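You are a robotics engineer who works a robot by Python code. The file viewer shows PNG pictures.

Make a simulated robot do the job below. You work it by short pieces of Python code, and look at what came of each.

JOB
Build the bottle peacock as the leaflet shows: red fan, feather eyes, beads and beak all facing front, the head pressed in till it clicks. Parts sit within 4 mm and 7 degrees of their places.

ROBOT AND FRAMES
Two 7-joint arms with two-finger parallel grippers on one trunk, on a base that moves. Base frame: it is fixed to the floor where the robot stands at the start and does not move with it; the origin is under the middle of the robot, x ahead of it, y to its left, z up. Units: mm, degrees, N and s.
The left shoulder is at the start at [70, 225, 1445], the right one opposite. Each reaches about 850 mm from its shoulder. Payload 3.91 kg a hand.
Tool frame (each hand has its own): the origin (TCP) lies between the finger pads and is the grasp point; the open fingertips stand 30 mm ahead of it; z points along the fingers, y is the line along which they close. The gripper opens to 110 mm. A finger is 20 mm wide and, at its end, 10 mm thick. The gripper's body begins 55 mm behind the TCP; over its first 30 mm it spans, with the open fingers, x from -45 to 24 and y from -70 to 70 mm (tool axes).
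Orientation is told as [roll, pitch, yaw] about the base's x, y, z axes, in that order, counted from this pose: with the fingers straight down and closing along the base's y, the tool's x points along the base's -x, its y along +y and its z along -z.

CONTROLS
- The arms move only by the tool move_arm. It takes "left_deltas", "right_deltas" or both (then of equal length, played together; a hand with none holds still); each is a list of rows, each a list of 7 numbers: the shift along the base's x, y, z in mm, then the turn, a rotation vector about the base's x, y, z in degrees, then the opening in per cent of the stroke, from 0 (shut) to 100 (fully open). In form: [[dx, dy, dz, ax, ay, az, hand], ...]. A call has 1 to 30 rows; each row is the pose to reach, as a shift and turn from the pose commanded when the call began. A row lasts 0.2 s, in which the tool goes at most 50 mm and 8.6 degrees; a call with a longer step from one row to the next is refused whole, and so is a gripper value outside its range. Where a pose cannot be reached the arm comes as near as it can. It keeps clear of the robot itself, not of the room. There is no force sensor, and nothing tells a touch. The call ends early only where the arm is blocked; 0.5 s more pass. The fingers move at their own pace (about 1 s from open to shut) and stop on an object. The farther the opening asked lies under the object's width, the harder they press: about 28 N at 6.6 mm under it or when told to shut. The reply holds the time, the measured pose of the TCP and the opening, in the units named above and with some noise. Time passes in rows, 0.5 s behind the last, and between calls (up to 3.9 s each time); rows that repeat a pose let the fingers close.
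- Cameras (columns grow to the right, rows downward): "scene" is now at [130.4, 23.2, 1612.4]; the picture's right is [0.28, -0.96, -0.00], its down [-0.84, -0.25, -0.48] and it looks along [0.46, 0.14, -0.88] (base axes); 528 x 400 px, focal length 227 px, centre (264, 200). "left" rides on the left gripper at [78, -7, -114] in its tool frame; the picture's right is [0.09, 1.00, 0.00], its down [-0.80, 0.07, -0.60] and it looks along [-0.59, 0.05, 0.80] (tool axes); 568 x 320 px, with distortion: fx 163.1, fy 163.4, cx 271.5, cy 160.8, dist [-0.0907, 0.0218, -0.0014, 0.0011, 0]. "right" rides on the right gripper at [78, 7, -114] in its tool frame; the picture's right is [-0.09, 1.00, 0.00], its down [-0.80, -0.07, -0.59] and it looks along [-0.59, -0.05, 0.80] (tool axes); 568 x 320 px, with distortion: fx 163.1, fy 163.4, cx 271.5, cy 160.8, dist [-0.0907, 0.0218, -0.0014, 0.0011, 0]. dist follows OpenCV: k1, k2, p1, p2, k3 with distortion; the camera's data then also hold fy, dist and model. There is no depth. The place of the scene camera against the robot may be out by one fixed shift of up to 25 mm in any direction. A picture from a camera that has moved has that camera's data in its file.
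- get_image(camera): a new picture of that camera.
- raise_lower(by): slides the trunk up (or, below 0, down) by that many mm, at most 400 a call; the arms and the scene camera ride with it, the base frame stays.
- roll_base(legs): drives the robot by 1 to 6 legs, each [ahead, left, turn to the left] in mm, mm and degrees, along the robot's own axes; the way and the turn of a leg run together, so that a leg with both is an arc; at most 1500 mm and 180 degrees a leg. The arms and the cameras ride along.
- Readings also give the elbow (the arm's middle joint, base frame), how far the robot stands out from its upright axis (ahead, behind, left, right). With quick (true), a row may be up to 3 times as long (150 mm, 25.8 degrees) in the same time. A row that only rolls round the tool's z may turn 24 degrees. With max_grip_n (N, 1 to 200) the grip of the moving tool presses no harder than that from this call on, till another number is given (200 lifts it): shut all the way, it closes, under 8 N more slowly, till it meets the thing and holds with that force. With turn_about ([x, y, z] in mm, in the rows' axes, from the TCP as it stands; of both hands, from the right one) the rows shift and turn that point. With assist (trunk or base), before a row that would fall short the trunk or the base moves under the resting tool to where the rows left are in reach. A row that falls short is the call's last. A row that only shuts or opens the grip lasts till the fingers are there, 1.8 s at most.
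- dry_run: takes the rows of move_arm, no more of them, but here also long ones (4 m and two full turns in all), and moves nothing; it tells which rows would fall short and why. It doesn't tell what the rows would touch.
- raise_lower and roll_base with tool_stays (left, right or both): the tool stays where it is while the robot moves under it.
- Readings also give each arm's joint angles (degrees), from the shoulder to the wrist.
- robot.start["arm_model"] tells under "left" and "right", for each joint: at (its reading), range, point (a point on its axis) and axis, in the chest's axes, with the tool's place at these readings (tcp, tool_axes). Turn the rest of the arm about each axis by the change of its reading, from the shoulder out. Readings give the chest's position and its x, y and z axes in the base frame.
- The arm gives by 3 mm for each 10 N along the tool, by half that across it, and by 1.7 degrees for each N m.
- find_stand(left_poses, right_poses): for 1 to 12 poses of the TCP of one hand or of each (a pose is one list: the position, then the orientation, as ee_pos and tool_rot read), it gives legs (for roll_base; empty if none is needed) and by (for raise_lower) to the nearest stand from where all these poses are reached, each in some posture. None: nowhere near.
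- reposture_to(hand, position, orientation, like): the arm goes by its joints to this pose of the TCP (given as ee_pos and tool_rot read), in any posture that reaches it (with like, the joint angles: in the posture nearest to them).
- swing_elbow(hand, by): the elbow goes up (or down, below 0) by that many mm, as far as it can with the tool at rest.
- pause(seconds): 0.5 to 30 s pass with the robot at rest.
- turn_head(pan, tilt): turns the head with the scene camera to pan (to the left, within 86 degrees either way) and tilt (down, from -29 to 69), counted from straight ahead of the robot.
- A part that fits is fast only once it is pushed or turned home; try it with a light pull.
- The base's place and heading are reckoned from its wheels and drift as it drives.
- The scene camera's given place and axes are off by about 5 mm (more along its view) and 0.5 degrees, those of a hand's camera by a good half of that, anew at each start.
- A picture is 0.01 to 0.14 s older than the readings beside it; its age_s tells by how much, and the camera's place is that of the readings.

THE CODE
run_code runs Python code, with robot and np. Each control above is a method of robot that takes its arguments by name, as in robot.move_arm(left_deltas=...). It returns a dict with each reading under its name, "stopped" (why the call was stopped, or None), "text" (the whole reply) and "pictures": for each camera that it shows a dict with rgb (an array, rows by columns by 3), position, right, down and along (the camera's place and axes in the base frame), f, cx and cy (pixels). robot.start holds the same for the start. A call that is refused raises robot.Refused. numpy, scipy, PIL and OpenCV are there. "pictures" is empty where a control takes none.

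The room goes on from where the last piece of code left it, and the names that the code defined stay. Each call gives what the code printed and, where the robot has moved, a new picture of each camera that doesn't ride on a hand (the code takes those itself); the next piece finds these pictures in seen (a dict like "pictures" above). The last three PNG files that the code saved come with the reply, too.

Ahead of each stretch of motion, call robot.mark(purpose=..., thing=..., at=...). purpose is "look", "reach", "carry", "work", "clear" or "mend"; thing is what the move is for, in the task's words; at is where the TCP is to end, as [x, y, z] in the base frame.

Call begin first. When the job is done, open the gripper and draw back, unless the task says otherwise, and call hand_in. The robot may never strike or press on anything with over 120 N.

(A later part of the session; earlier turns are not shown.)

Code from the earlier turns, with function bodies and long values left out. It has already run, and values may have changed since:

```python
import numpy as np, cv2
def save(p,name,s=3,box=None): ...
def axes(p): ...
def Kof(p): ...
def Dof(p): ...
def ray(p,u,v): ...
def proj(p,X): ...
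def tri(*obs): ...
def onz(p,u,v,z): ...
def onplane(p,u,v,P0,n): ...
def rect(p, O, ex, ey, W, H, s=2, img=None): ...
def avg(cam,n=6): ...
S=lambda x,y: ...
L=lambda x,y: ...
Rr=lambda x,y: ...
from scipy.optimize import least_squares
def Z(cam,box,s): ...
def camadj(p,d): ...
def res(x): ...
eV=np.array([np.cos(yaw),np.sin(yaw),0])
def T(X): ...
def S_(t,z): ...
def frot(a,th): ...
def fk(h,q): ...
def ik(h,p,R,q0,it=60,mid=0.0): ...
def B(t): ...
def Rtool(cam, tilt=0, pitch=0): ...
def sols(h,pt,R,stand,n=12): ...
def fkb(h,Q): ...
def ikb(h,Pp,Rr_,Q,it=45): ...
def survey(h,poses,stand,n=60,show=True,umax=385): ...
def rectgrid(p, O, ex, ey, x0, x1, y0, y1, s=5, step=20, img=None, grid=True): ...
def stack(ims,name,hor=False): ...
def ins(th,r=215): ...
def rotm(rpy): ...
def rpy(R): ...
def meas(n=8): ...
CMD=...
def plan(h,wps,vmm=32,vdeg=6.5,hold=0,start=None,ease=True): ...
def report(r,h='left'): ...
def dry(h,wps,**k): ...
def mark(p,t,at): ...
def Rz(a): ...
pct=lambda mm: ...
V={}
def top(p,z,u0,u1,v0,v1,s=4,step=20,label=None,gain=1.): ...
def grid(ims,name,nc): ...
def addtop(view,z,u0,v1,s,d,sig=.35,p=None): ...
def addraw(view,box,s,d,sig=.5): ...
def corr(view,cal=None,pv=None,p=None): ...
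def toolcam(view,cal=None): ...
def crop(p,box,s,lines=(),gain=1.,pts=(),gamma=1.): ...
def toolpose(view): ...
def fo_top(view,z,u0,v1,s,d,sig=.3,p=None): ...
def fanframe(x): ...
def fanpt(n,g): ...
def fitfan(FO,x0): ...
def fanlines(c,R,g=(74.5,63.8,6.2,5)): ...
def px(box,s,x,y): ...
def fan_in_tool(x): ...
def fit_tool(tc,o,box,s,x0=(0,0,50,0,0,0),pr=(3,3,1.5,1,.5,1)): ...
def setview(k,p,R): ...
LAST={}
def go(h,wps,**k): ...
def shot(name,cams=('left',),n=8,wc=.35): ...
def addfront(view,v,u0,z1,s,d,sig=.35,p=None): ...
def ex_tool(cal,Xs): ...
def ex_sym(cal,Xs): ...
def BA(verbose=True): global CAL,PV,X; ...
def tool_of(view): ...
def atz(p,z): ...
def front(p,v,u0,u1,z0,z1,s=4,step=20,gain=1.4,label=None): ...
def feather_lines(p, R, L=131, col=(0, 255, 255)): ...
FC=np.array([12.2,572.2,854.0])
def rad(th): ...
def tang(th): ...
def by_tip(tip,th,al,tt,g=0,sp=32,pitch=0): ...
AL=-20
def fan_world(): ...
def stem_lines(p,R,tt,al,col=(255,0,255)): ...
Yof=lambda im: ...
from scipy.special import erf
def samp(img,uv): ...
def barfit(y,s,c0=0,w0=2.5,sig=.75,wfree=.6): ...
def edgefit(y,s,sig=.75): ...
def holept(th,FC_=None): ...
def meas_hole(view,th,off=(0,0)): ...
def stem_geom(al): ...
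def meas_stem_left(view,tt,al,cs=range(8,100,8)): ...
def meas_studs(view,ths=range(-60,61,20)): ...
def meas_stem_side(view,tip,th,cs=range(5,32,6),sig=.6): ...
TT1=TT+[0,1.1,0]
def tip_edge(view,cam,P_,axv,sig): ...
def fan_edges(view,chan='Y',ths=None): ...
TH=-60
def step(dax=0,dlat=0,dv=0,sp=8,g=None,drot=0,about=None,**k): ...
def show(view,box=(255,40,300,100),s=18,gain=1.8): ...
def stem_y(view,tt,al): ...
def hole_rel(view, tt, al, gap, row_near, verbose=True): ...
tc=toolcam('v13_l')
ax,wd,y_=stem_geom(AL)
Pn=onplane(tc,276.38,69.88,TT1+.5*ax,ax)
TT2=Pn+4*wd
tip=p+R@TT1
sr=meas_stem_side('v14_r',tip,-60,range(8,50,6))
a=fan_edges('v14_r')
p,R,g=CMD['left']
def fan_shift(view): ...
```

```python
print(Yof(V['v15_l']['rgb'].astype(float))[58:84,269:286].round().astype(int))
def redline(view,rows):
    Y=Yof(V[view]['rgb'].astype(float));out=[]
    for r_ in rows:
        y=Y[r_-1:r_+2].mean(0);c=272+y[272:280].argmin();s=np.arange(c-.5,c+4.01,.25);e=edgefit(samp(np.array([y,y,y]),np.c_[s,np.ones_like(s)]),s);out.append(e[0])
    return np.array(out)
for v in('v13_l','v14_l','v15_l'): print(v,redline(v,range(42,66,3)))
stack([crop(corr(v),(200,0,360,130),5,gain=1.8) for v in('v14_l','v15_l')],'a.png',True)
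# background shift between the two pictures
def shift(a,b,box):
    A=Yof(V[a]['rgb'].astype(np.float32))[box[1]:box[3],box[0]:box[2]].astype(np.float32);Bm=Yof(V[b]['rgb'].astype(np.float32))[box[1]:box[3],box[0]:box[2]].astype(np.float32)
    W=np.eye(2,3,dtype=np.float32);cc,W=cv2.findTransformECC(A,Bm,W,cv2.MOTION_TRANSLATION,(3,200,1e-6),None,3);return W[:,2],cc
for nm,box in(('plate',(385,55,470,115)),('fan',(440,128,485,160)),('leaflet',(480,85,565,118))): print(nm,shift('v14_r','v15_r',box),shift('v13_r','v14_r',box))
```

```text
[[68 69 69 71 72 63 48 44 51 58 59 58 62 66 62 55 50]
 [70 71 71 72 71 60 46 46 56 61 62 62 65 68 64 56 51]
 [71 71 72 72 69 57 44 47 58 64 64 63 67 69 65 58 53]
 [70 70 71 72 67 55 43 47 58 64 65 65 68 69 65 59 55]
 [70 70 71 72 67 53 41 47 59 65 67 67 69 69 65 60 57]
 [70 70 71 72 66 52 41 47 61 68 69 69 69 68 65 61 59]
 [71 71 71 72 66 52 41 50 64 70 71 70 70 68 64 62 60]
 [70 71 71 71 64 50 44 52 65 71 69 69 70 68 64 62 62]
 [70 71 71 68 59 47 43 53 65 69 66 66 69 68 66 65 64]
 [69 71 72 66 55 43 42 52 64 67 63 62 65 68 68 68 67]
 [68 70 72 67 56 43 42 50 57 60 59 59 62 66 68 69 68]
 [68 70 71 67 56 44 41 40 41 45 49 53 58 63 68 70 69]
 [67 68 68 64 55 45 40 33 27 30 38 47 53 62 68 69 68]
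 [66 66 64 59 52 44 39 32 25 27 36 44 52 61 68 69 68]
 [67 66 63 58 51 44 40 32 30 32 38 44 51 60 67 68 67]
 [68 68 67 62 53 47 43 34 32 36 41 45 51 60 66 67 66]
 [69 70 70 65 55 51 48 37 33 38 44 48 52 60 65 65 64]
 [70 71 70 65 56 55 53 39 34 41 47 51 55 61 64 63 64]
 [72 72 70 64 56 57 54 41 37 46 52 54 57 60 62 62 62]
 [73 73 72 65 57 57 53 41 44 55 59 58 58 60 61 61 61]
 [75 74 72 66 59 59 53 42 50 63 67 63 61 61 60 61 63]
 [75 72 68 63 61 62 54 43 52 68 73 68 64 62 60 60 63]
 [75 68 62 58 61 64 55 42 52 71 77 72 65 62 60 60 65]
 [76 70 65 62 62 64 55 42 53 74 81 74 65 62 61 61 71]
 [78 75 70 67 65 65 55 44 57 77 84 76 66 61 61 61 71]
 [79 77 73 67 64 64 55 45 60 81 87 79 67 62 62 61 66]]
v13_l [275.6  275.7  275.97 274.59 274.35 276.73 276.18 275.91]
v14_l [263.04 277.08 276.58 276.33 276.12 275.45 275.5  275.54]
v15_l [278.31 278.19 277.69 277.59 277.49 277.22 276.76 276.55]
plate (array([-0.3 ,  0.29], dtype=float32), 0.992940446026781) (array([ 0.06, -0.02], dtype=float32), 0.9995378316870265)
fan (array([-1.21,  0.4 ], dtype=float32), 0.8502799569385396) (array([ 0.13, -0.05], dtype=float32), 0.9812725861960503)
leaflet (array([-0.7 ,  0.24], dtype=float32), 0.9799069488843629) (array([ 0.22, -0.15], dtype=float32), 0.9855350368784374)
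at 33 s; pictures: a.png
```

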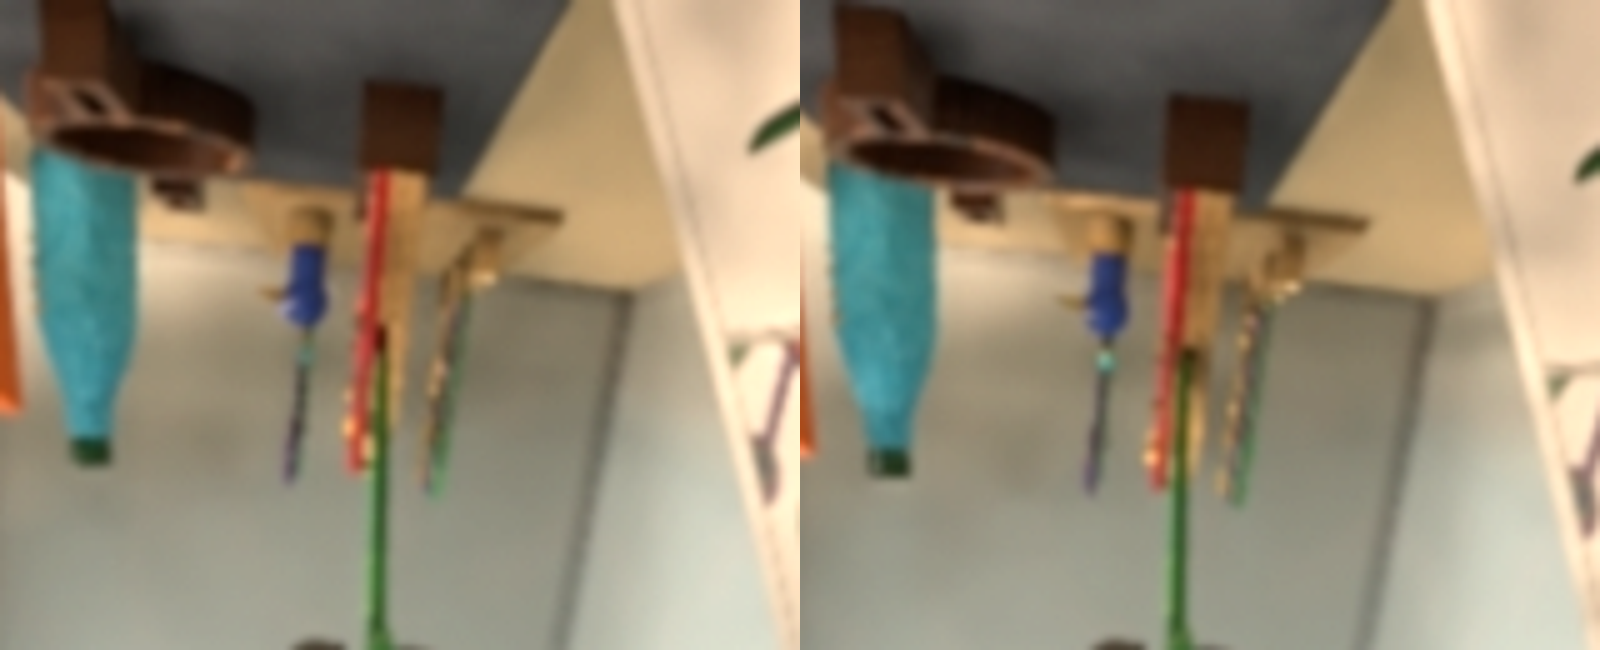

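```python
def esf(view,box,axis=1):
    Y=Yof(V[view]['rgb'].astype(float))[box[1]:box[3],box[0]:box[2]]
    if axis==0: Y=Y.T
    rr,cc=np.mgrid[:Y.shape[0],:Y.shape[1]]
    for gam in(1,1.5,2.2):
        def f(x): 
            L_=x[2]**gam+(x[3]**gam-x[2]**gam)*.5*(1+erf((cc-x[0]-x[1]*rr)/x[4]/2**.5));return (L_**(1/gam)-Y).ravel()
        c0=np.abs(np.diff(Y[0])).argmax()+.5;c1=np.abs(np.diff(Y[-1])).argmax()+.5
        so=least_squares(f,[c0,(c1-c0)/len(Y),Y[:,0].mean(),Y[:,-1].mean(),.8]);print(gam,so.x,np.sqrt(np.mean(so.fun**2)))
esf('v14_l',(282,133,296,144));esf('v14_l',(250,132,262,142))
esf('v5_l',(300,30,312,55));esf('v5_l',(200,8,250,24),0)
esf('v5_r',(440,50,462,70),0)
Y=Yof(V['v5_l']['rgb'].astype(float));print(Y[94:104,266:294].round().astype(int));print(Y[116:122,262:294].round().astype(int))
```

```text
1 [ 5.62  0.15 30.76 89.03  1.16] 2.324202601176877
1.5 [ 5.79  0.15 30.85 89.04  1.13] 2.3587084958763893
2.2 [ 6.01  0.15 30.97 89.04  1.09] 2.403841537612543
1 [ 7.14 -0.13 95.08 37.09  1.36] 0.9216407061767886
1.5 [ 6.95 -0.13 95.11 37.21  1.34] 0.9595277547363968
2.2 [ 6.71 -0.13 95.14 37.37  1.3 ] 1.0152231001485912
1 [ 9.82 -0.07 46.42 59.92  0.67] 3.9022192404573013
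1.5 [ 9.84 -0.07 46.42 59.93  0.67] 3.901716200491484
2.2 [ 9.88 -0.07 46.41 59.95  0.68] 3.9010261489492533
1 [ 4.69  0.06 99.31 58.29  0.98] 2.9204090291897336
1.5 [ 4.61  0.06 99.33 58.3   0.98] 2.9156065494999397
2.2 [ 4.5   0.06 99.35 58.31  0.97] 2.909444712214316
1 [ 18.13  -0.52 129.58  50.67   1.89] 5.733414562091017
1.5 [ 17.87  -0.52 129.65  50.73   1.87] 5.653118833588226
2.2 [ 17.54  -0.52 129.74  50.81   1.83] 5.549417063320586
[[ 34  39  56  70  69  61  56  56  56  52  41  29  22  21  22  33  58  83  92  91  92  93  86  64  36  24  26  26]
 [ 34  41  59  71  68  60  56  56  57  51  37  24  20  19  19  30  58  84  93  92  92  92  85  63  36  24  26  26]
 [ 36  46  65  74  68  59  56  56  56  50  35  20  16  15  17  31  60  86  94  93  92  91  83  61  36  25  25  26]
 [ 37  51  71  77  68  59  56  57  55  49  33  17  12  12  15  31  61  87  95  95  94  93  83  60  35  24  26  26]
 [ 38  55  77  79  67  58  56  56  55  48  32  15  10  10  14  31  61  88  97  97  96  93  81  58  34  25  25  25]
 [ 39  59  82  81  67  57  57  56  56  49  32  15   8   8  15  31  61  88  97  98  98  95  81  56  33  24  25  25]
 [ 40  60  81  80  66  58  56  56  55  48  30  13   7   9  16  33  63  90  99  99  99  96  81  55  33  24  25  25]
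 [ 50  70  83  78  65  57  56  57  55  47  28  11   6  10  18  34  65  92 100 101 101  97  80  54  32  24  25  25]
 [ 65  86  92  81  66  57  56  56  55  46  26  10   8  14  21  34  65  92 101 101 101  97  80  54  31  24  25  24]
 [ 76  96 100  85  67  57  56  57  55  45  26   9   9  17  23  33  63  91 100 102 102  98  79  51  30  23  25  25]]
[[ 27  27  33  39  54  69  66  56  53  52  50  53  70  90  99  99  99  96  91  89  92  94  94  94  92  76  51  29  22  23  24  28]
 [ 28  28  33  40  53  66  65  56  53  52  50  52  72  93 100  99  98  94  89  87  90  91  92  93  91  74  49  28  22  24  25  30]
 [ 27  28  34  41  54  67  66  57  53  51  49  53  71  94 100  98  96  93  87  85  89  91  92  93  89  72  45  27  22  23  25  32]
 [ 28  28  33  40  55  69  67  58  53  51  50  55  74  94  99  97  96  93  87  84  88  90  90  93  88  69  43  26  23  23  26  34]
 [ 27  28  33  39  53  67  65  56  52  51  52  58  77  96  99  96  96  95  86  84  88  90  91  93  88  66  40  25  22  23  26  36]
 [ 29  30  34  41  53  64  62  55  52  51  51  60  78  96 100  98  98  96  87  82  88  92  92  92  85  64  37  24  22  22  27  38]]
at 33 s; pictures: none, as the robot has not moved
```

```python
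Y=Yof(V['v5_l']['rgb'].astype(float));s=np.arange(277,287.);y=Y[97:100,277:287].mean(0)
for gam in(1,2.2):
    f=lambda x:(x[1]**gam+(x[2]**gam-x[1]**gam)*.5*(1+erf((s-x[0])/x[3]/2**.5)))**(1/gam)-y
    so=least_squares(f,[282,10,97,1]);print(gam,so.x,so.fun)
SIG=1.0
def barfit(y,s,c0=0,w0=2.5,sig=None,wfree=.6,lev=None):
    sig=sig or SIG;Phi=lambda t:.5*(1+erf(t/sig/2**.5))
    def f(x):
        a=Phi(s-(x[0]-x[1]/2));b=Phi(s-(x[0]+x[1]/2));return np.r_[(x[2]*(1-a)+x[3]*(a-b)+x[4]*b-y)/1.5,(x[1]-w0)/wfree]
    so=least_squares(f,[c0,w0,y[0],y.min(),y[-1]]);return so.x,np.sqrt(np.mean(so.fun**2))
def edgefit(y,s,sig=None):
    sig=sig or SIG;f=lambda x:x[1]+(x[2]-x[1])*.5*(1+erf((s-x[0])/sig/2**.5))-y
    so=least_squares(f,[s[np.abs(np.gradient(y)).argmax()],y[0],y[-1]]);return so.x
# full cross-section fit of the fan's rim: bg | front face | red rim | middle | back rim | bg
def rimfit(view,cam,P_,yv,along,mid_dark,sig=None,n=(-.6,0,.6),c0=0,show=False):
    sig=sig or SIG;Y=Yof(V[view]['rgb'].astype(float));c=proj(cam,P_);k=(proj(cam,P_+yv)-c);sc=np.linalg.norm(k);b=k/sc;a=proj(cam,P_+along)-c;a/=np.linalg.norm(a)
    s=np.arange(-8.5,8.51,.5)*sc+c0*sc;y=np.mean([samp(Y,c+s[:,None]*b+j*a) for j in n],0);best=[]
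    for d in np.arange(-2.5,2.51,.05)+c0:
        e=(np.array([-6,-2,2,6])+d)*sc;Ph=np.c_[np.ones_like(s),.5*(1+erf((s[:,None]-e)/sig/2**.5)),np.zeros_like(s)];Am=Ph[:,:-1]-Ph[:,1:]
        co=np.linalg.lstsq(Am,y,rcond=None)[0];best.append((np.sqrt(np.mean((Am@co-y)**2)),d,co))
    return min(best,key=lambda t:t[0])
tc=toolcam('v14_l');print(stem_y('v14_l',TT1,AL))
for v,gap,row in(('v13_l',26.3,57),('v14_l',9.3,64.4)):
    hole_rel(v,TT2,AL,gap,row)
for v,gap,lat in(('v13_l',26.3,-3.3),('v14_l',9.3,-3.2),('v15_l',0,-4)):
    H=TT2-gap*ax+lat*wd;H[1]=1.6;print(v,proj(tc,H),rimfit(v,tc,H,y_,wd,True))
    for dth in(-10,-15,-20,-25):
        t=np.radians(dth);Hc=TT2-(gap+75)*ax+{'v13_l':-3.3,'v14_l':-.7,'v15_l':0}[v]*wd+75*(np.cos(t)*ax+np.sin(t)*wd);Hc[1]=1.6;print('   ',dth,rimfit(v,tc,Hc,y_,wd,False,n=(-1.5,-.5,.5,1.5)))
```

```text
1 [281.78  11.88  96.76   0.99] [-3.96  2.13  1.96  0.2  -0.69  0.69 -0.4  -0.79  0.21  0.65]
2.2 [282.3   12.08  96.83   0.87] [-3.76  2.33  2.   -0.6  -0.39  0.89 -0.76 -0.76  0.29  0.73]
(np.float64(1.603035125990426), np.float64(1.5702445731271495), array([-0.03,  0.03,  0.02,  0.04,  0.01,  0.01, -0.01,  0.05]))
near edge px [275.25  56.68] levels [53.4  16.07 84.  ] w 3.763321493142021 | hole minus tip: lat -3.27  v -2.35 (by rear edge -2.54)
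near edge px [275.94  64.66] levels [57.76 15.53 86.61] w 3.6779309650460723 | hole minus tip: lat -0.65  v -0.92 (by rear edge -1.12)
v13_l [276.46  60.95] (np.float64(0.9213577393464163), np.float64(-2.4000000000000004), array([72.37, 56.51, 18.56, 88.39, 59.61]))
    -10 (np.float64(0.8587032232772266), np.float64(-1.8500000000000023), array([73.45, 41.75, 66.61, 75.53, 68.33]))
    -15 (np.float64(1.0585189342512222), np.float64(-1.400000000000004), array([69.4 , 41.53, 63.9 , 71.53, 78.69]))
    -20 (np.float64(0.9587865037324996), np.float64(-1.400000000000004), array([51.99, 43.33, 61.29, 65.76, 79.25]))
    -25 (np.float64(1.9225103867454953), np.float64(2.249999999999983), array([47.26, 71.47, 69.69, 45.13, 35.01]))
v14_l [276.31  66.97] (np.float64(1.3429032031970831), np.float64(-0.8500000000000059), array([72.77, 57.44, 18.94, 88.47, 68.99]))
    -10 (np.float64(1.4400203958382018), np.float64(0.09999999999999076), array([74.53, 47.18, 71.33, 71.6 , 62.84]))
    -15 (np.float64(0.6431186434884641), np.float64(0.1999999999999904), array([67.26, 41.35, 61.9 , 66.48, 69.33]))
    -20 (np.float64(1.3826505474075743), np.float64(0.4499999999999895), array([72.57, 44.5 , 63.94, 70.27, 77.08]))
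    -25 (np.float64(3.7366536759049334), np.float64(0.3499999999999899), array([55.23, 52.26, 78.44, 77.24, 64.74]))
v15_l [276.29  69.87] (np.float64(0.6255495586664758), np.float64(1.699999999999985), array([70.26, 41.25, 27.27, 52.05, 74.51]))
    -10 (np.float64(1.5504959835952106), np.float64(1.699999999999985), array([72.98, 41.17, 69.95, 68.89, 57.94]))
    -15 (np.float64(2.181745488494348), np.float64(2.0999999999999837), array([70.75, 41.75, 58.87, 64.45, 45.89]))
    -20 (np.float64(1.866858268011216), np.float64(-2.3500000000000005), array([59.58, 77.23, 40.56, 60.26, 68.21]))
    -25 (np.float64(2.2550093352845852), np.float64(1.4999999999999858), array([48.35, 45.75, 67.96, 69.35, 65.11]))
at 33 s; pictures: none, as the robot has not moved
```

```python
p,R,g=CMD['left']
r=go('left',[(p+2*rad(TH)+.5*eV,R,0,3),(p+2*rad(TH)+1.5*eV,R,0,1),(p+1*rad(TH)+1.5*eV,R,0,1)],ease=False);shot('v16',('left','right'),n=12)
stack([show('v15_l'),show('v16_l')],'a.png',True)
print(Yof(V['v16_l']['rgb'].astype(float))[62:80,269:286].round().astype(int))
for v,gap in(('v16_l',0),):
    for dth in(-10,-15,-20):
        t=np.radians(dth);Hc=TT2-(gap+75)*ax+75*(np.cos(t)*ax+np.sin(t)*wd);Hc[1]=1.6;print('   ',dth,rimfit(v,tc,Hc,y_,wd,False,n=(-1.5,-.5,.5,1.5)))
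```

```text
left stopped None uvz [-165.19  570.53  955.  ] err [-0.53  0.17  0.47] rot err [ 0.05 -0.3  -0.  ] gap 5.8 
  q [0.0, 49.4, -55.9, 33.2, 66.6, 89.4, 92.1] elbow [-289.35  370.55 1234.2 ] chest z 1445.4 t 34.1
  cam-derived err [-0.83  0.5   1.46] [ 0.1  -0.31 -0.07]
[[75 76 74 69 60 49 41 49 63 68 68 68 69 67 64 59 57]
 [76 76 74 68 60 48 42 51 65 71 71 70 70 67 63 59 58]
 [76 76 73 67 59 48 45 55 67 72 71 70 71 67 63 60 59]
 [76 75 72 66 57 46 44 55 67 73 70 70 71 68 64 61 60]
 [75 74 71 64 53 44 43 54 68 74 74 72 72 69 65 64 62]
 [74 73 71 64 54 43 43 54 67 75 77 74 72 69 66 64 64]
 [72 72 71 67 56 46 44 53 62 69 73 71 68 66 65 64 64]
 [70 71 69 66 55 44 42 44 45 52 61 65 64 64 63 63 63]
 [70 73 72 62 51 43 40 36 33 40 51 57 61 62 63 63 62]
 [73 81 78 64 49 42 39 32 31 38 49 55 58 61 62 62 62]
 [75 85 82 65 48 43 40 34 34 42 49 53 56 60 62 62 62]
 [74 82 78 63 48 45 44 35 36 44 49 52 55 60 63 63 62]
 [72 76 74 61 49 48 48 39 37 45 50 52 56 61 64 64 63]
 [72 74 71 61 51 50 50 40 39 46 51 53 57 62 64 63 63]
 [74 75 73 63 53 53 51 40 40 50 53 54 58 63 64 63 64]
 [75 76 74 66 56 55 51 40 43 53 56 56 59 63 64 64 66]
 [76 76 74 66 59 58 52 40 45 57 60 59 61 64 64 65 67]
 [77 75 71 64 60 60 54 40 47 62 66 63 63 64 65 65 68]]
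    -10 (np.float64(0.9447050441268026), np.float64(1.1999999999999869), array([73.98, 39.9 , 70.15, 69.3 , 58.48]))
    -15 (np.float64(0.9530305931354699), np.float64(1.5999999999999854), array([69.68, 40.68, 58.69, 65.55, 49.03]))
    -20 (np.float64(1.4468200823773258), np.float64(1.449999999999986), array([76.76, 40.91, 63.34, 70.21, 77.54]))
at 34 s; pictures: scene, a.png
```

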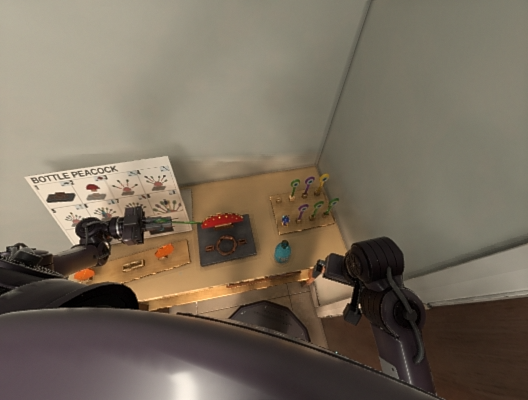

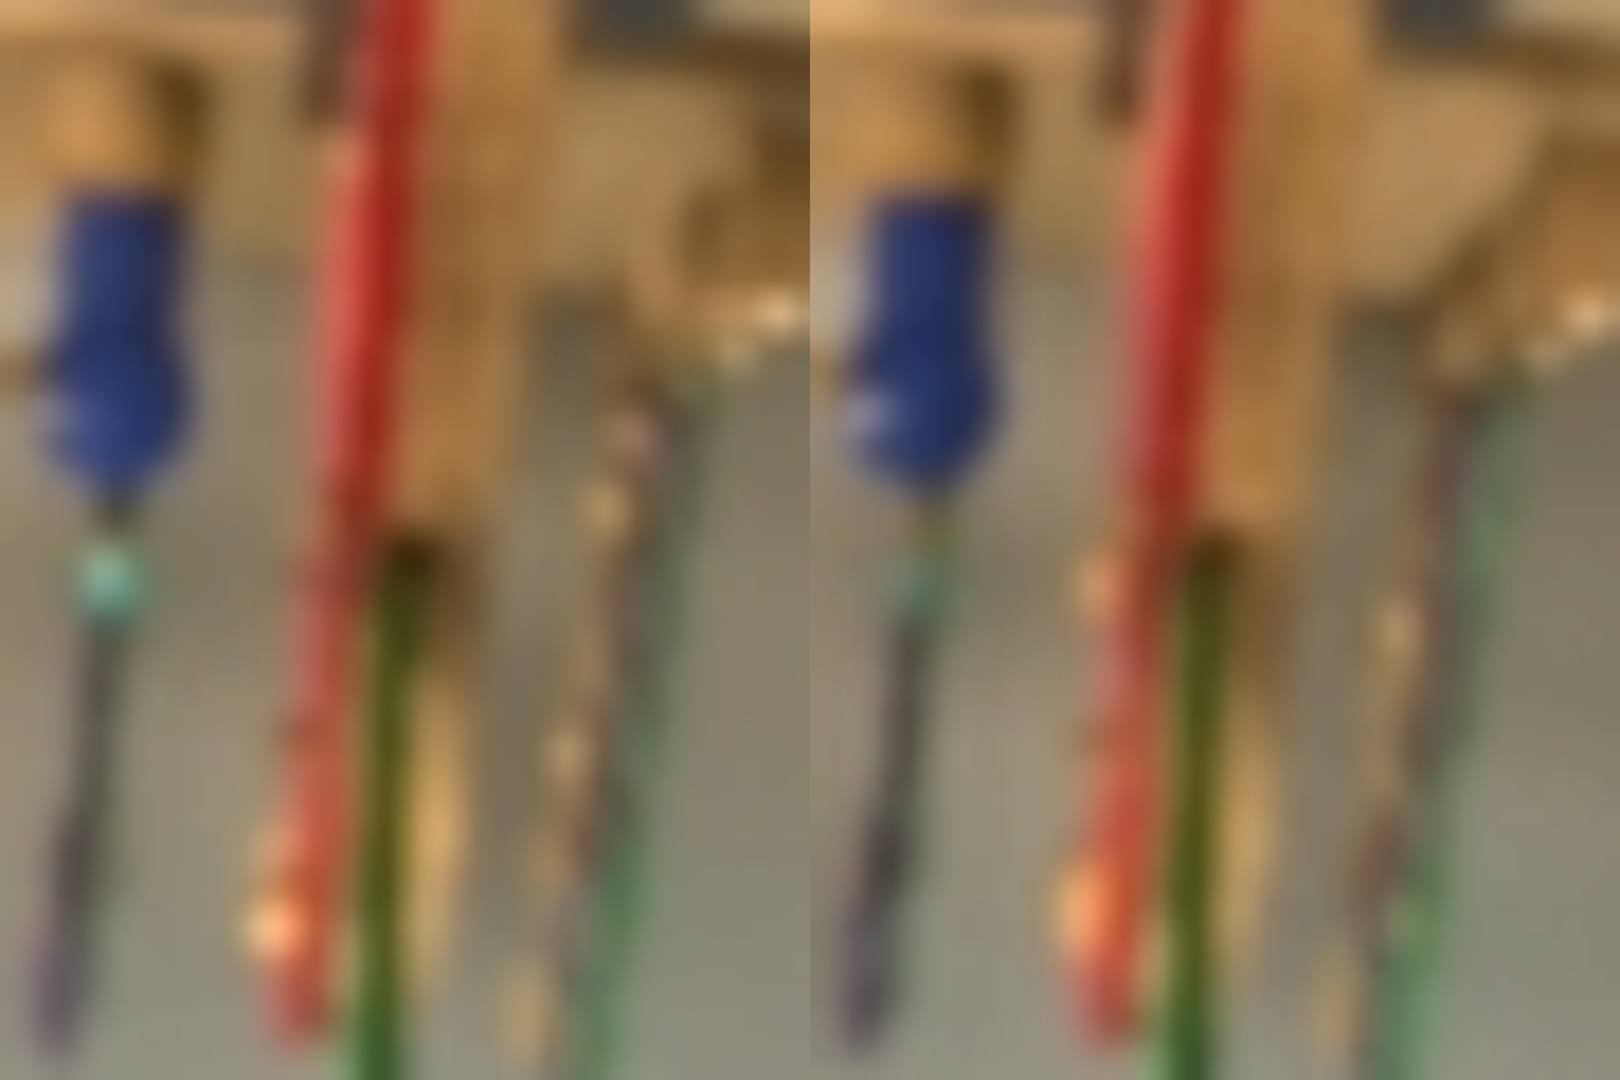

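```python
mark('mend','green feather',CMD['left'][0])
r=step(5,0,0,sp=5);shot('v17',('left','right'),n=12)
stack([show('v16_l'),show('v17_l')],'a.png',True)
print(Yof(V['v17_l']['rgb'].astype(float))[58:80,269:286].round().astype(int))
for v,gap in(('v17_l',3),):
    for dth in(-8,-10,-12,-15,-18,-20):
        t=np.radians(dth);Hc=TT2-(gap+75)*ax+75*(np.cos(t)*ax+np.sin(t)*wd);Hc[1]=1.6;print('   ',dth,rimfit(v,tc,Hc,y_,wd,False,n=(-1.5,-.5,.5,1.5)))
for nm,box in(('slot',(266,12,295,36)),('head',(252,40,268,70)),('ring',(205,10,255,36))): print(nm,shift('v14_l','v17_l',box),shift('v15_l','v17_l',box),shift('v16_l','v17_l',box))
```

```text
left stopped None uvz [-168.51  569.61  956.3 ] err [ 0.47 -0.75 -0.73] rot err [ 0.03 -0.1   0.1 ] gap 5.8 
  q [-0.4, 49.9, -55.4, 33.6, 66.5, 89.5, 92.2] elbow [-294.47  367.82 1237.5 ] chest z 1443.0 t 34.9
  cam-derived err [0.41 0.56 1.41] [ 0.08 -0.11  0.09]
[[71 72 72 71 64 51 41 47 58 62 61 65 68 67 63 58 56]
 [74 74 74 72 63 50 42 50 61 64 63 65 68 67 63 59 57]
 [75 75 75 72 63 49 43 52 62 65 64 65 67 67 64 60 58]
 [76 76 76 72 63 48 43 52 63 67 66 67 68 67 64 61 59]
 [77 77 76 72 61 48 43 53 64 70 71 71 71 68 65 61 60]
 [78 78 76 71 60 47 47 58 68 73 76 76 74 69 65 62 60]
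 [78 78 75 69 58 47 51 63 71 74 77 77 75 70 66 62 61]
 [78 77 72 65 55 47 55 68 72 74 76 75 75 71 67 63 62]
 [76 76 70 61 53 46 52 65 70 73 75 74 74 71 67 65 63]
 [75 74 68 60 51 44 45 51 59 67 72 75 74 70 65 63 62]
 [73 73 67 59 49 43 38 35 43 59 71 74 71 67 64 62 61]
 [73 76 72 60 49 45 39 30 34 56 70 74 71 66 62 61 61]
 [76 84 82 66 51 48 45 33 36 57 70 73 70 65 61 60 60]
 [77 88 86 68 52 50 50 39 42 60 72 72 68 63 61 60 59]
 [74 84 82 66 52 53 52 41 47 66 75 73 66 61 60 59 58]
 [71 76 74 62 51 54 53 43 50 70 78 75 67 61 60 60 60]
 [71 72 70 61 52 56 56 44 51 72 80 76 68 62 61 60 60]
 [72 72 70 61 54 58 57 45 53 73 81 76 68 63 61 61 62]
 [73 73 69 61 56 60 57 46 55 75 81 75 67 62 62 62 64]
 [75 74 69 61 58 61 58 47 59 78 83 76 67 63 62 63 67]
 [80 80 73 63 60 64 58 48 60 80 85 79 69 65 63 64 69]
 [91 95 85 68 63 66 58 47 59 80 86 80 71 65 64 65 71]]
    -8 (np.float64(0.6281778474609289), np.float64(0.8999999999999879), array([77.35, 43.  , 74.24, 75.17, 62.26]))
    -10 (np.float64(0.7479572101767982), np.float64(1.0499999999999874), array([76.43, 41.19, 69.75, 70.22, 60.62]))
    -12 (np.float64(1.3360119343733636), np.float64(0.9999999999999876), array([74.26, 41.49, 64.76, 67.54, 58.98]))
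    -15 (np.float64(1.5385369048943152), np.float64(1.2999999999999865), array([68.41, 43.02, 62.32, 67.54, 59.98]))
    -18 (np.float64(1.3489155468419562), np.float64(1.449999999999986), array([72.16, 40.8 , 62.99, 69.13, 75.89]))
    -20 (np.float64(1.5840583289490109), np.float64(1.2499999999999867), array([76.92, 41.33, 64.59, 70.18, 75.73]))
slot (array([-0.11,  2.13], dtype=float32), 0.9447344868791083) (array([-1.04, -1.01], dtype=float32), 0.9904752111283477) (array([ 0.  , -0.92], dtype=float32), 0.9961693147992325)
head (array([-0.07,  1.47], dtype=float32), 0.9122641345061314) (array([-0.35, -0.48], dtype=float32), 0.8025136996004754) (array([-0.13, -0.71], dtype=float32), 0.9808354194015061)
ring (array([-0.74,  2.07], dtype=float32), 0.9782003269368432) (array([-0.34, -0.94], dtype=float32), 0.9664644614370516) (array([ 0.46, -0.86], dtype=float32), 0.9659644827117936)
at 35 s; pictures: scene, a.png
```

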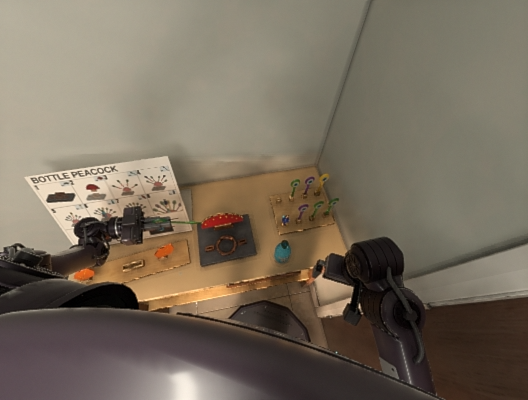

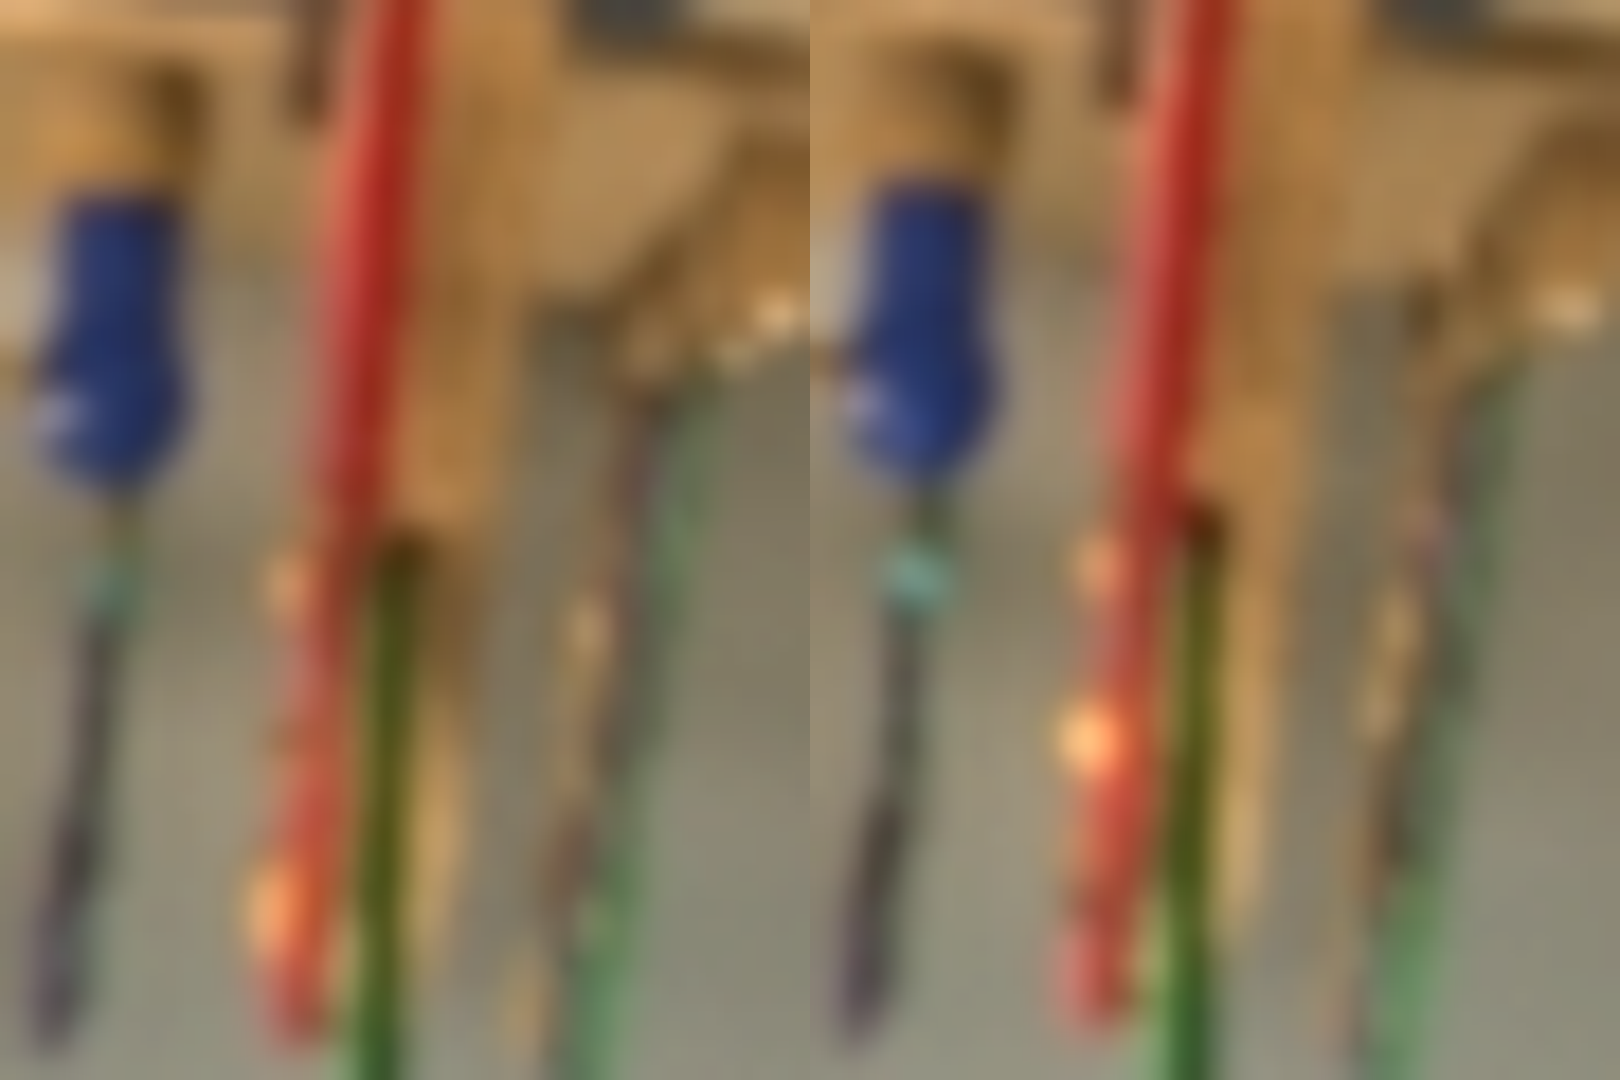

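```python
def rimfit2(view,cam,P_,yv,along,gam=2.2,sig=.87,n=(-.6,0,.6),c0=0,hw=2.,lo=-8.5,hi=8.5):
    Y=Yof(V[view]['rgb'].astype(float));c=proj(cam,P_);k=(proj(cam,P_+yv)-c);sc=np.linalg.norm(k);b=k/sc;a=proj(cam,P_+along)-c;a/=np.linalg.norm(a)
    s=np.arange(lo,hi+.01,.5)*sc+c0*sc;y=np.mean([samp(Y,c+s[:,None]*b+j*a) for j in n],0);best=[];w_=1/y**(gam-1)/gam
    for d in np.arange(-2.5,2.51,.05)+c0:
        e=(np.array([-6,-hw,hw,6])+d)*sc;Ph=np.c_[np.ones_like(s),.5*(1+erf((s[:,None]-e)/sig/2**.5)),np.zeros_like(s)];Am=Ph[:,:-1]-Ph[:,1:]
        co=np.linalg.lstsq(Am*w_[:,None],y**gam*w_,rcond=None)[0];best.append((np.sqrt(np.mean(((Am@co-y**gam)*w_)**2)),d,np.sign(co)*np.abs(co)**(1/gam)))
    r_=min(best,key=lambda t:t[0]);return np.r_[r_[1],r_[0],r_[2]]
for v,cam,ths in(('v9_l',corr('v9_l'),range(-30,41,10)),('v8_l',corr('v8_l'),range(-70,-9,10))):
    print(v)
    for th in ths:
        print(th,rimfit2(v,cam,holept(th),eV,tang(th),n=(-2,-1,0,1,2)),rimfit2(v,cam,holept(th),eV,tang(th),1,1.,n=(-2,-1,0,1,2))[:2])
for v,gap,lat,l0 in(('v13_l',26.3,-3.3,-3.3),('v14_l',9.3,-2.9,-.7),('v17_l',3,-3.8,-.3)):
    H=TT2-gap*ax+lat*wd;H[1]=1.6;print(v,'hole',rimfit2(v,tc,H,y_,wd))
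    for dth in(-7,-10,-13,-16,-19):
        t=np.radians(dth);Hc=TT2-(gap+75)*ax+l0*wd+75*(np.cos(t)*ax+np.sin(t)*wd);Hc[1]=1.6;print('   ',dth,rimfit2(v,tc,Hc,y_,wd,n=(-1,0,1)))
```

```text
v9_l
-30 [  0.4    2.03  44.49  53.04 101.44  92.25  25.33] [0.5  2.38]
-20 [ 0.35  2.57 41.02 60.15 12.07 95.91 18.35] [0.3  3.72]
-10 [ 0.35  2.14 33.11 55.54 95.94 89.16 19.01] [0.6  3.56]
0 [ 0.3   0.94 33.83 55.44 16.62 79.03 15.01] [0.3  2.83]
10 [ 0.45  4.88 45.17 51.13 86.67 81.38 18.02] [0.7  4.68]
20 [ 0.3   1.14 41.16 46.96 19.59 82.58 31.83] [0.2  1.81]
30 [ 0.9   4.75 50.07 49.95 78.14 63.53 29.18] [0.95 4.68]
40 [ 0.15  1.23 43.87 43.89 58.25 68.94 42.23] [0.25 1.22]
v8_l
-70 [-0.05  2.9  50.64 56.95 76.5  94.77 40.97] [0.05 2.96]
-60 [ -0.     2.29  47.12  55.42  22.89 104.16  35.48] [-0.1   2.66]
-50 [ 0.15  7.37 67.63 50.56 94.17 89.18 31.12] [0.25 6.95]
-40 [ -0.1    5.28  33.96  55.98  10.42 101.15  23.29] [-0.15  6.33]
-30 [-0.1   5.49 28.35 54.17 92.81 86.41 20.53] [-0.05  6.71]
-20 [-0.1   3.26 43.23 52.99 15.8  81.37 25.98] [-0.1   2.86]
-10 [-0.    1.39 32.16 18.41 41.33 39.48 24.14] [-0.05  1.33]
v13_l hole [-2.15  0.79 73.77 51.5   7.89 83.1  59.53]
    -7 [-1.7   0.91 73.   44.92 73.49 77.61 55.19]
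    -10 [-1.8   0.73 68.71 42.3  65.75 74.82 69.1 ]
    -13 [-0.6   2.26 59.69 39.29 72.3  74.61 77.52]
    -16 [-1.5   0.59 68.94 42.66 60.29 69.3  79.87]
    -19 [-1.4   0.79 60.61 43.72 59.67 68.15 83.36]
v14_l hole [-0.5   0.93 72.5  52.74  6.97 84.75 68.8 ]
    -7 [ 0.15  0.59 75.77 44.74 71.52 74.38 64.67]
    -10 [ 0.1   1.01 73.2  46.53 70.38 71.35 63.11]
    -13 [ 0.1   0.52 66.22 44.23 65.8  69.85 61.85]
    -16 [ 0.05  0.43 67.81 40.54 59.8  66.01 73.26]
    -19 [ 0.2   0.69 72.2  42.63 60.96 69.26 76.98]
v17_l hole [ 0.35  0.59 72.62 45.52 27.68 75.49 62.39]
    -7 [ 0.7   0.63 76.16 43.71 73.44 76.19 64.07]
    -10 [ 1.    0.34 75.15 40.26 67.54 69.29 60.94]
    -13 [ 1.    0.77 71.15 40.86 61.99 67.53 56.57]
    -16 [-2.5   1.17 60.6  68.56 41.93 62.63 68.65]
    -19 [ 1.2   0.96 74.26 40.3  62.02 69.07 75.52]
at 35 s; pictures: none, as the robot has not moved
```

```python
mark('carry','green feather',CMD['left'][0]-33*rad(TH))
p,R,g=CMD['left']
r=go('left',[(p-.5*rad(TH)+.6*eV,R,0,.5),(p-7.5*rad(TH)+.6*eV,R,0,2)],ease=False);shot('v18',('left','right'),n=12)
stack([show('v17_l'),show('v18_l')],'a.png',True)
print(Yof(V['v18_l']['rgb'].astype(float))[62:80,269:286].round().astype(int))
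for nm,box in(('slot',(266,12,295,36)),): print(nm,shift('v17_l','v18_l',box))
```

```text
left stopped None uvz [-162.23  571.64  954.1 ] err [0.26 0.68 0.82] rot err [ 0.05 -0.4  -0.1 ] gap 5.8 
  q [0.8, 48.2, -55.8, 31.7, 66.3, 90.1, 91.9] elbow [-283.79  370.5  1231.2 ] chest z 1445.4 t 36.5
  cam-derived err [-0.08 -0.49  1.36] [ 0.16 -0.47 -0.01]
[[69 69 69 63 51 43 48 57 61 62 60 63 65 65 62 60 59]
 [68 68 68 63 51 43 48 58 63 64 64 65 66 65 63 61 60]
 [68 68 67 62 50 43 49 61 65 66 67 69 67 66 64 63 61]
 [67 68 67 61 49 42 51 63 67 68 70 70 68 66 65 64 62]
 [67 67 66 59 48 44 52 63 69 70 71 71 69 66 65 65 64]
 [67 70 67 57 47 45 55 65 69 69 69 70 68 66 65 66 66]
 [70 78 77 63 48 45 54 64 67 65 64 66 67 67 67 66 66]
 [72 85 87 72 52 43 50 57 58 56 58 62 65 67 67 66 67]
 [71 83 86 73 52 41 40 42 42 46 54 59 62 65 67 66 66]
 [68 75 76 64 49 40 37 31 33 44 52 57 61 64 66 65 65]
 [67 69 65 54 44 41 38 31 36 47 53 56 60 64 66 64 64]
 [70 72 63 50 43 43 41 34 39 51 54 56 60 64 65 64 63]
 [72 74 66 52 44 46 44 37 43 53 55 55 59 63 64 64 63]
 [71 73 66 54 46 49 49 40 44 55 57 56 58 62 63 63 64]
 [71 72 66 53 47 51 51 42 45 56 59 58 58 61 61 62 65]
 [72 72 65 53 48 53 51 41 45 58 63 62 61 62 61 62 63]
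 [73 73 64 52 50 53 50 41 46 60 66 66 63 62 61 61 63]
 [74 72 62 51 49 51 47 39 48 63 69 67 63 62 62 61 62]]
slot (array([-0.68,  1.39], dtype=float32), 0.9513877174398861)
at 37 s; pictures: scene, a.png
```

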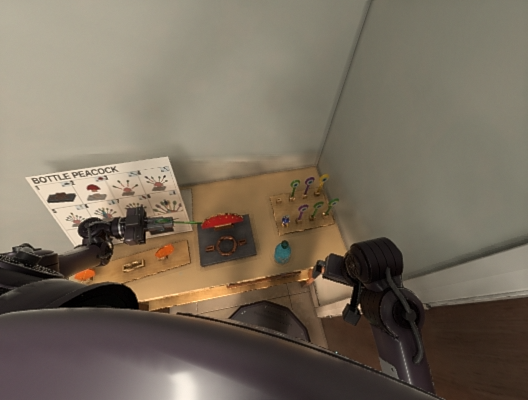

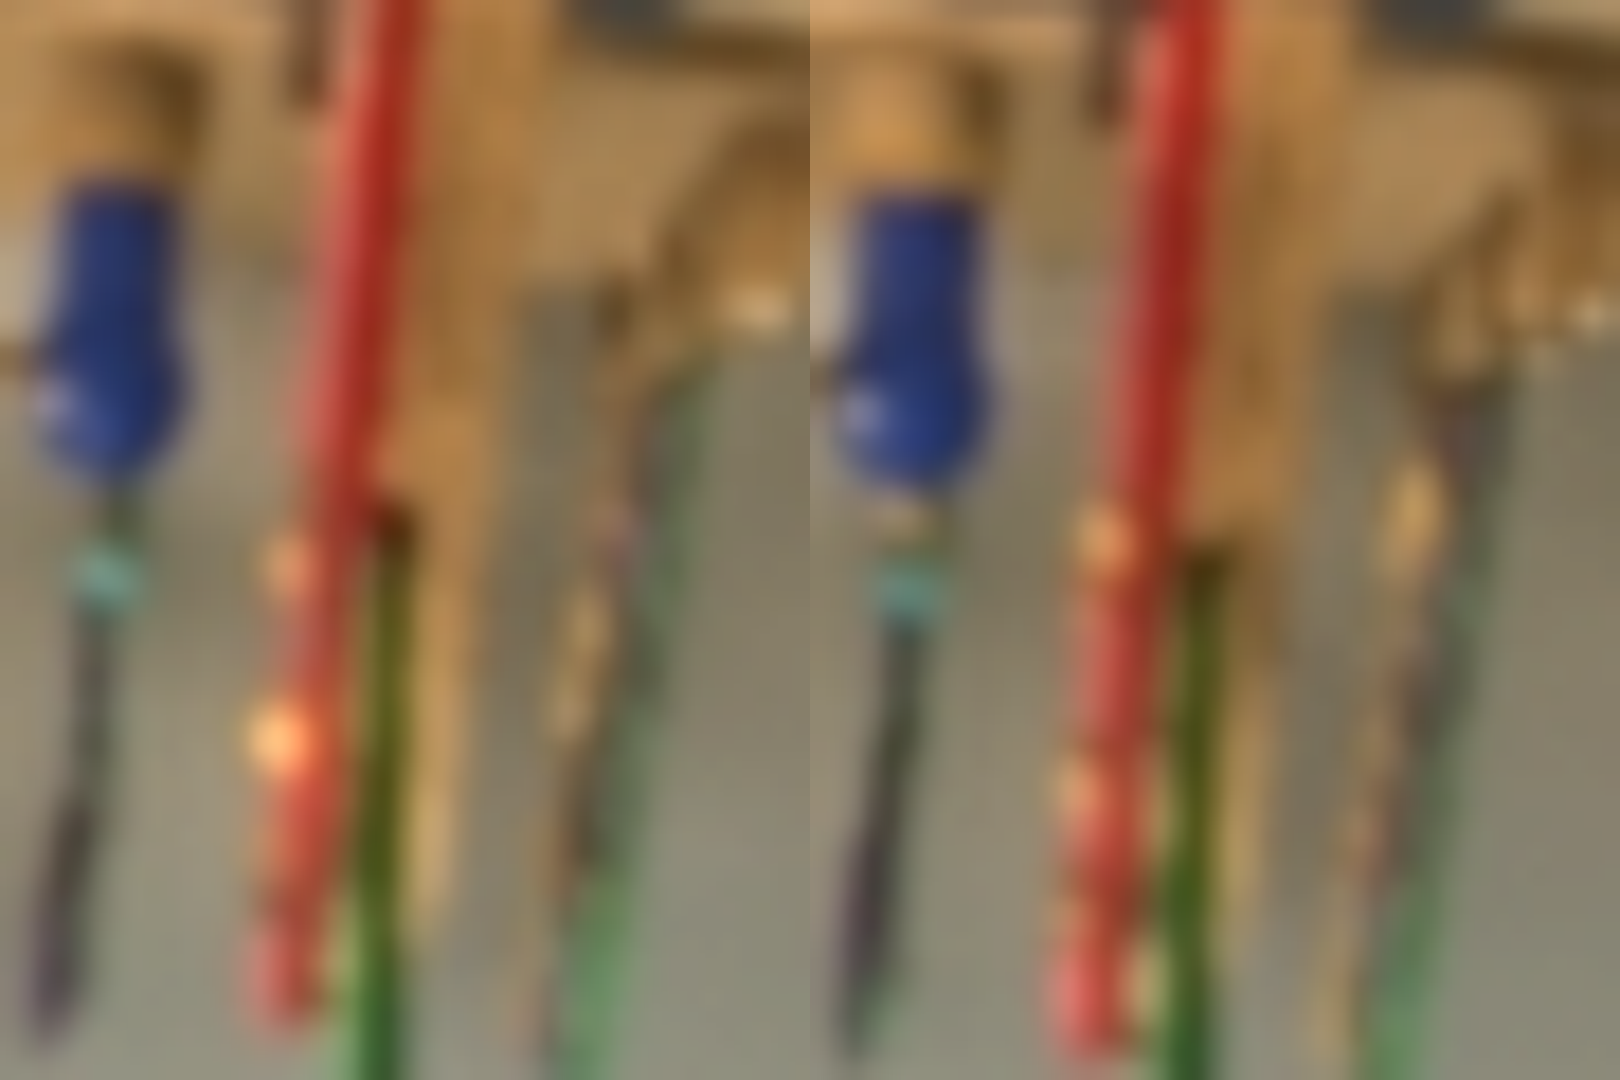

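```python
r=step(-14,.6,0,sp=5);shot('v19',('left','right'),n=12)
stack([show('v18_l'),show('v19_l')],'a.png',True)
front(corr('v19_r'),572.5,-130,20,840,950,9,10,gain=1.3).save('b.png')
print(stem_y('v19_l',TT1,AL))
def errs():
    r=LAST['r'];e=np.array(r['left_ee_pos'])-CMD['left'][0];print('axial err %.1f lateral %.1f v %.1f'%(e@rad(TH),e@tang(TH),e@eV))
errs()
```

```text
left stopped None uvz [-150.78  571.24  947.6 ] err [-0.72  0.28  0.8 ] rot err [ 0.05 -0.2   0.1 ] gap 5.8 
  q [2.5, 47.0, -59.1, 30.7, 67.1, 88.1, 92.1] elbow [-280.88  373.07 1229.7 ] chest z 1445.4 t 37.8
  cam-derived err [1.   0.66 0.44] [ 0.07 -0.2   0.01]
(np.float64(1.5666446853642442), np.float64(1.622516578740203), array([ 0.13,  0.09, -0.22, -0.12, -0.06, -0.02, -0.02,  0.04]))
axial err 1.0 lateral 0.3 v 0.3
at 38 s; pictures: scene, a.png, b.png
```

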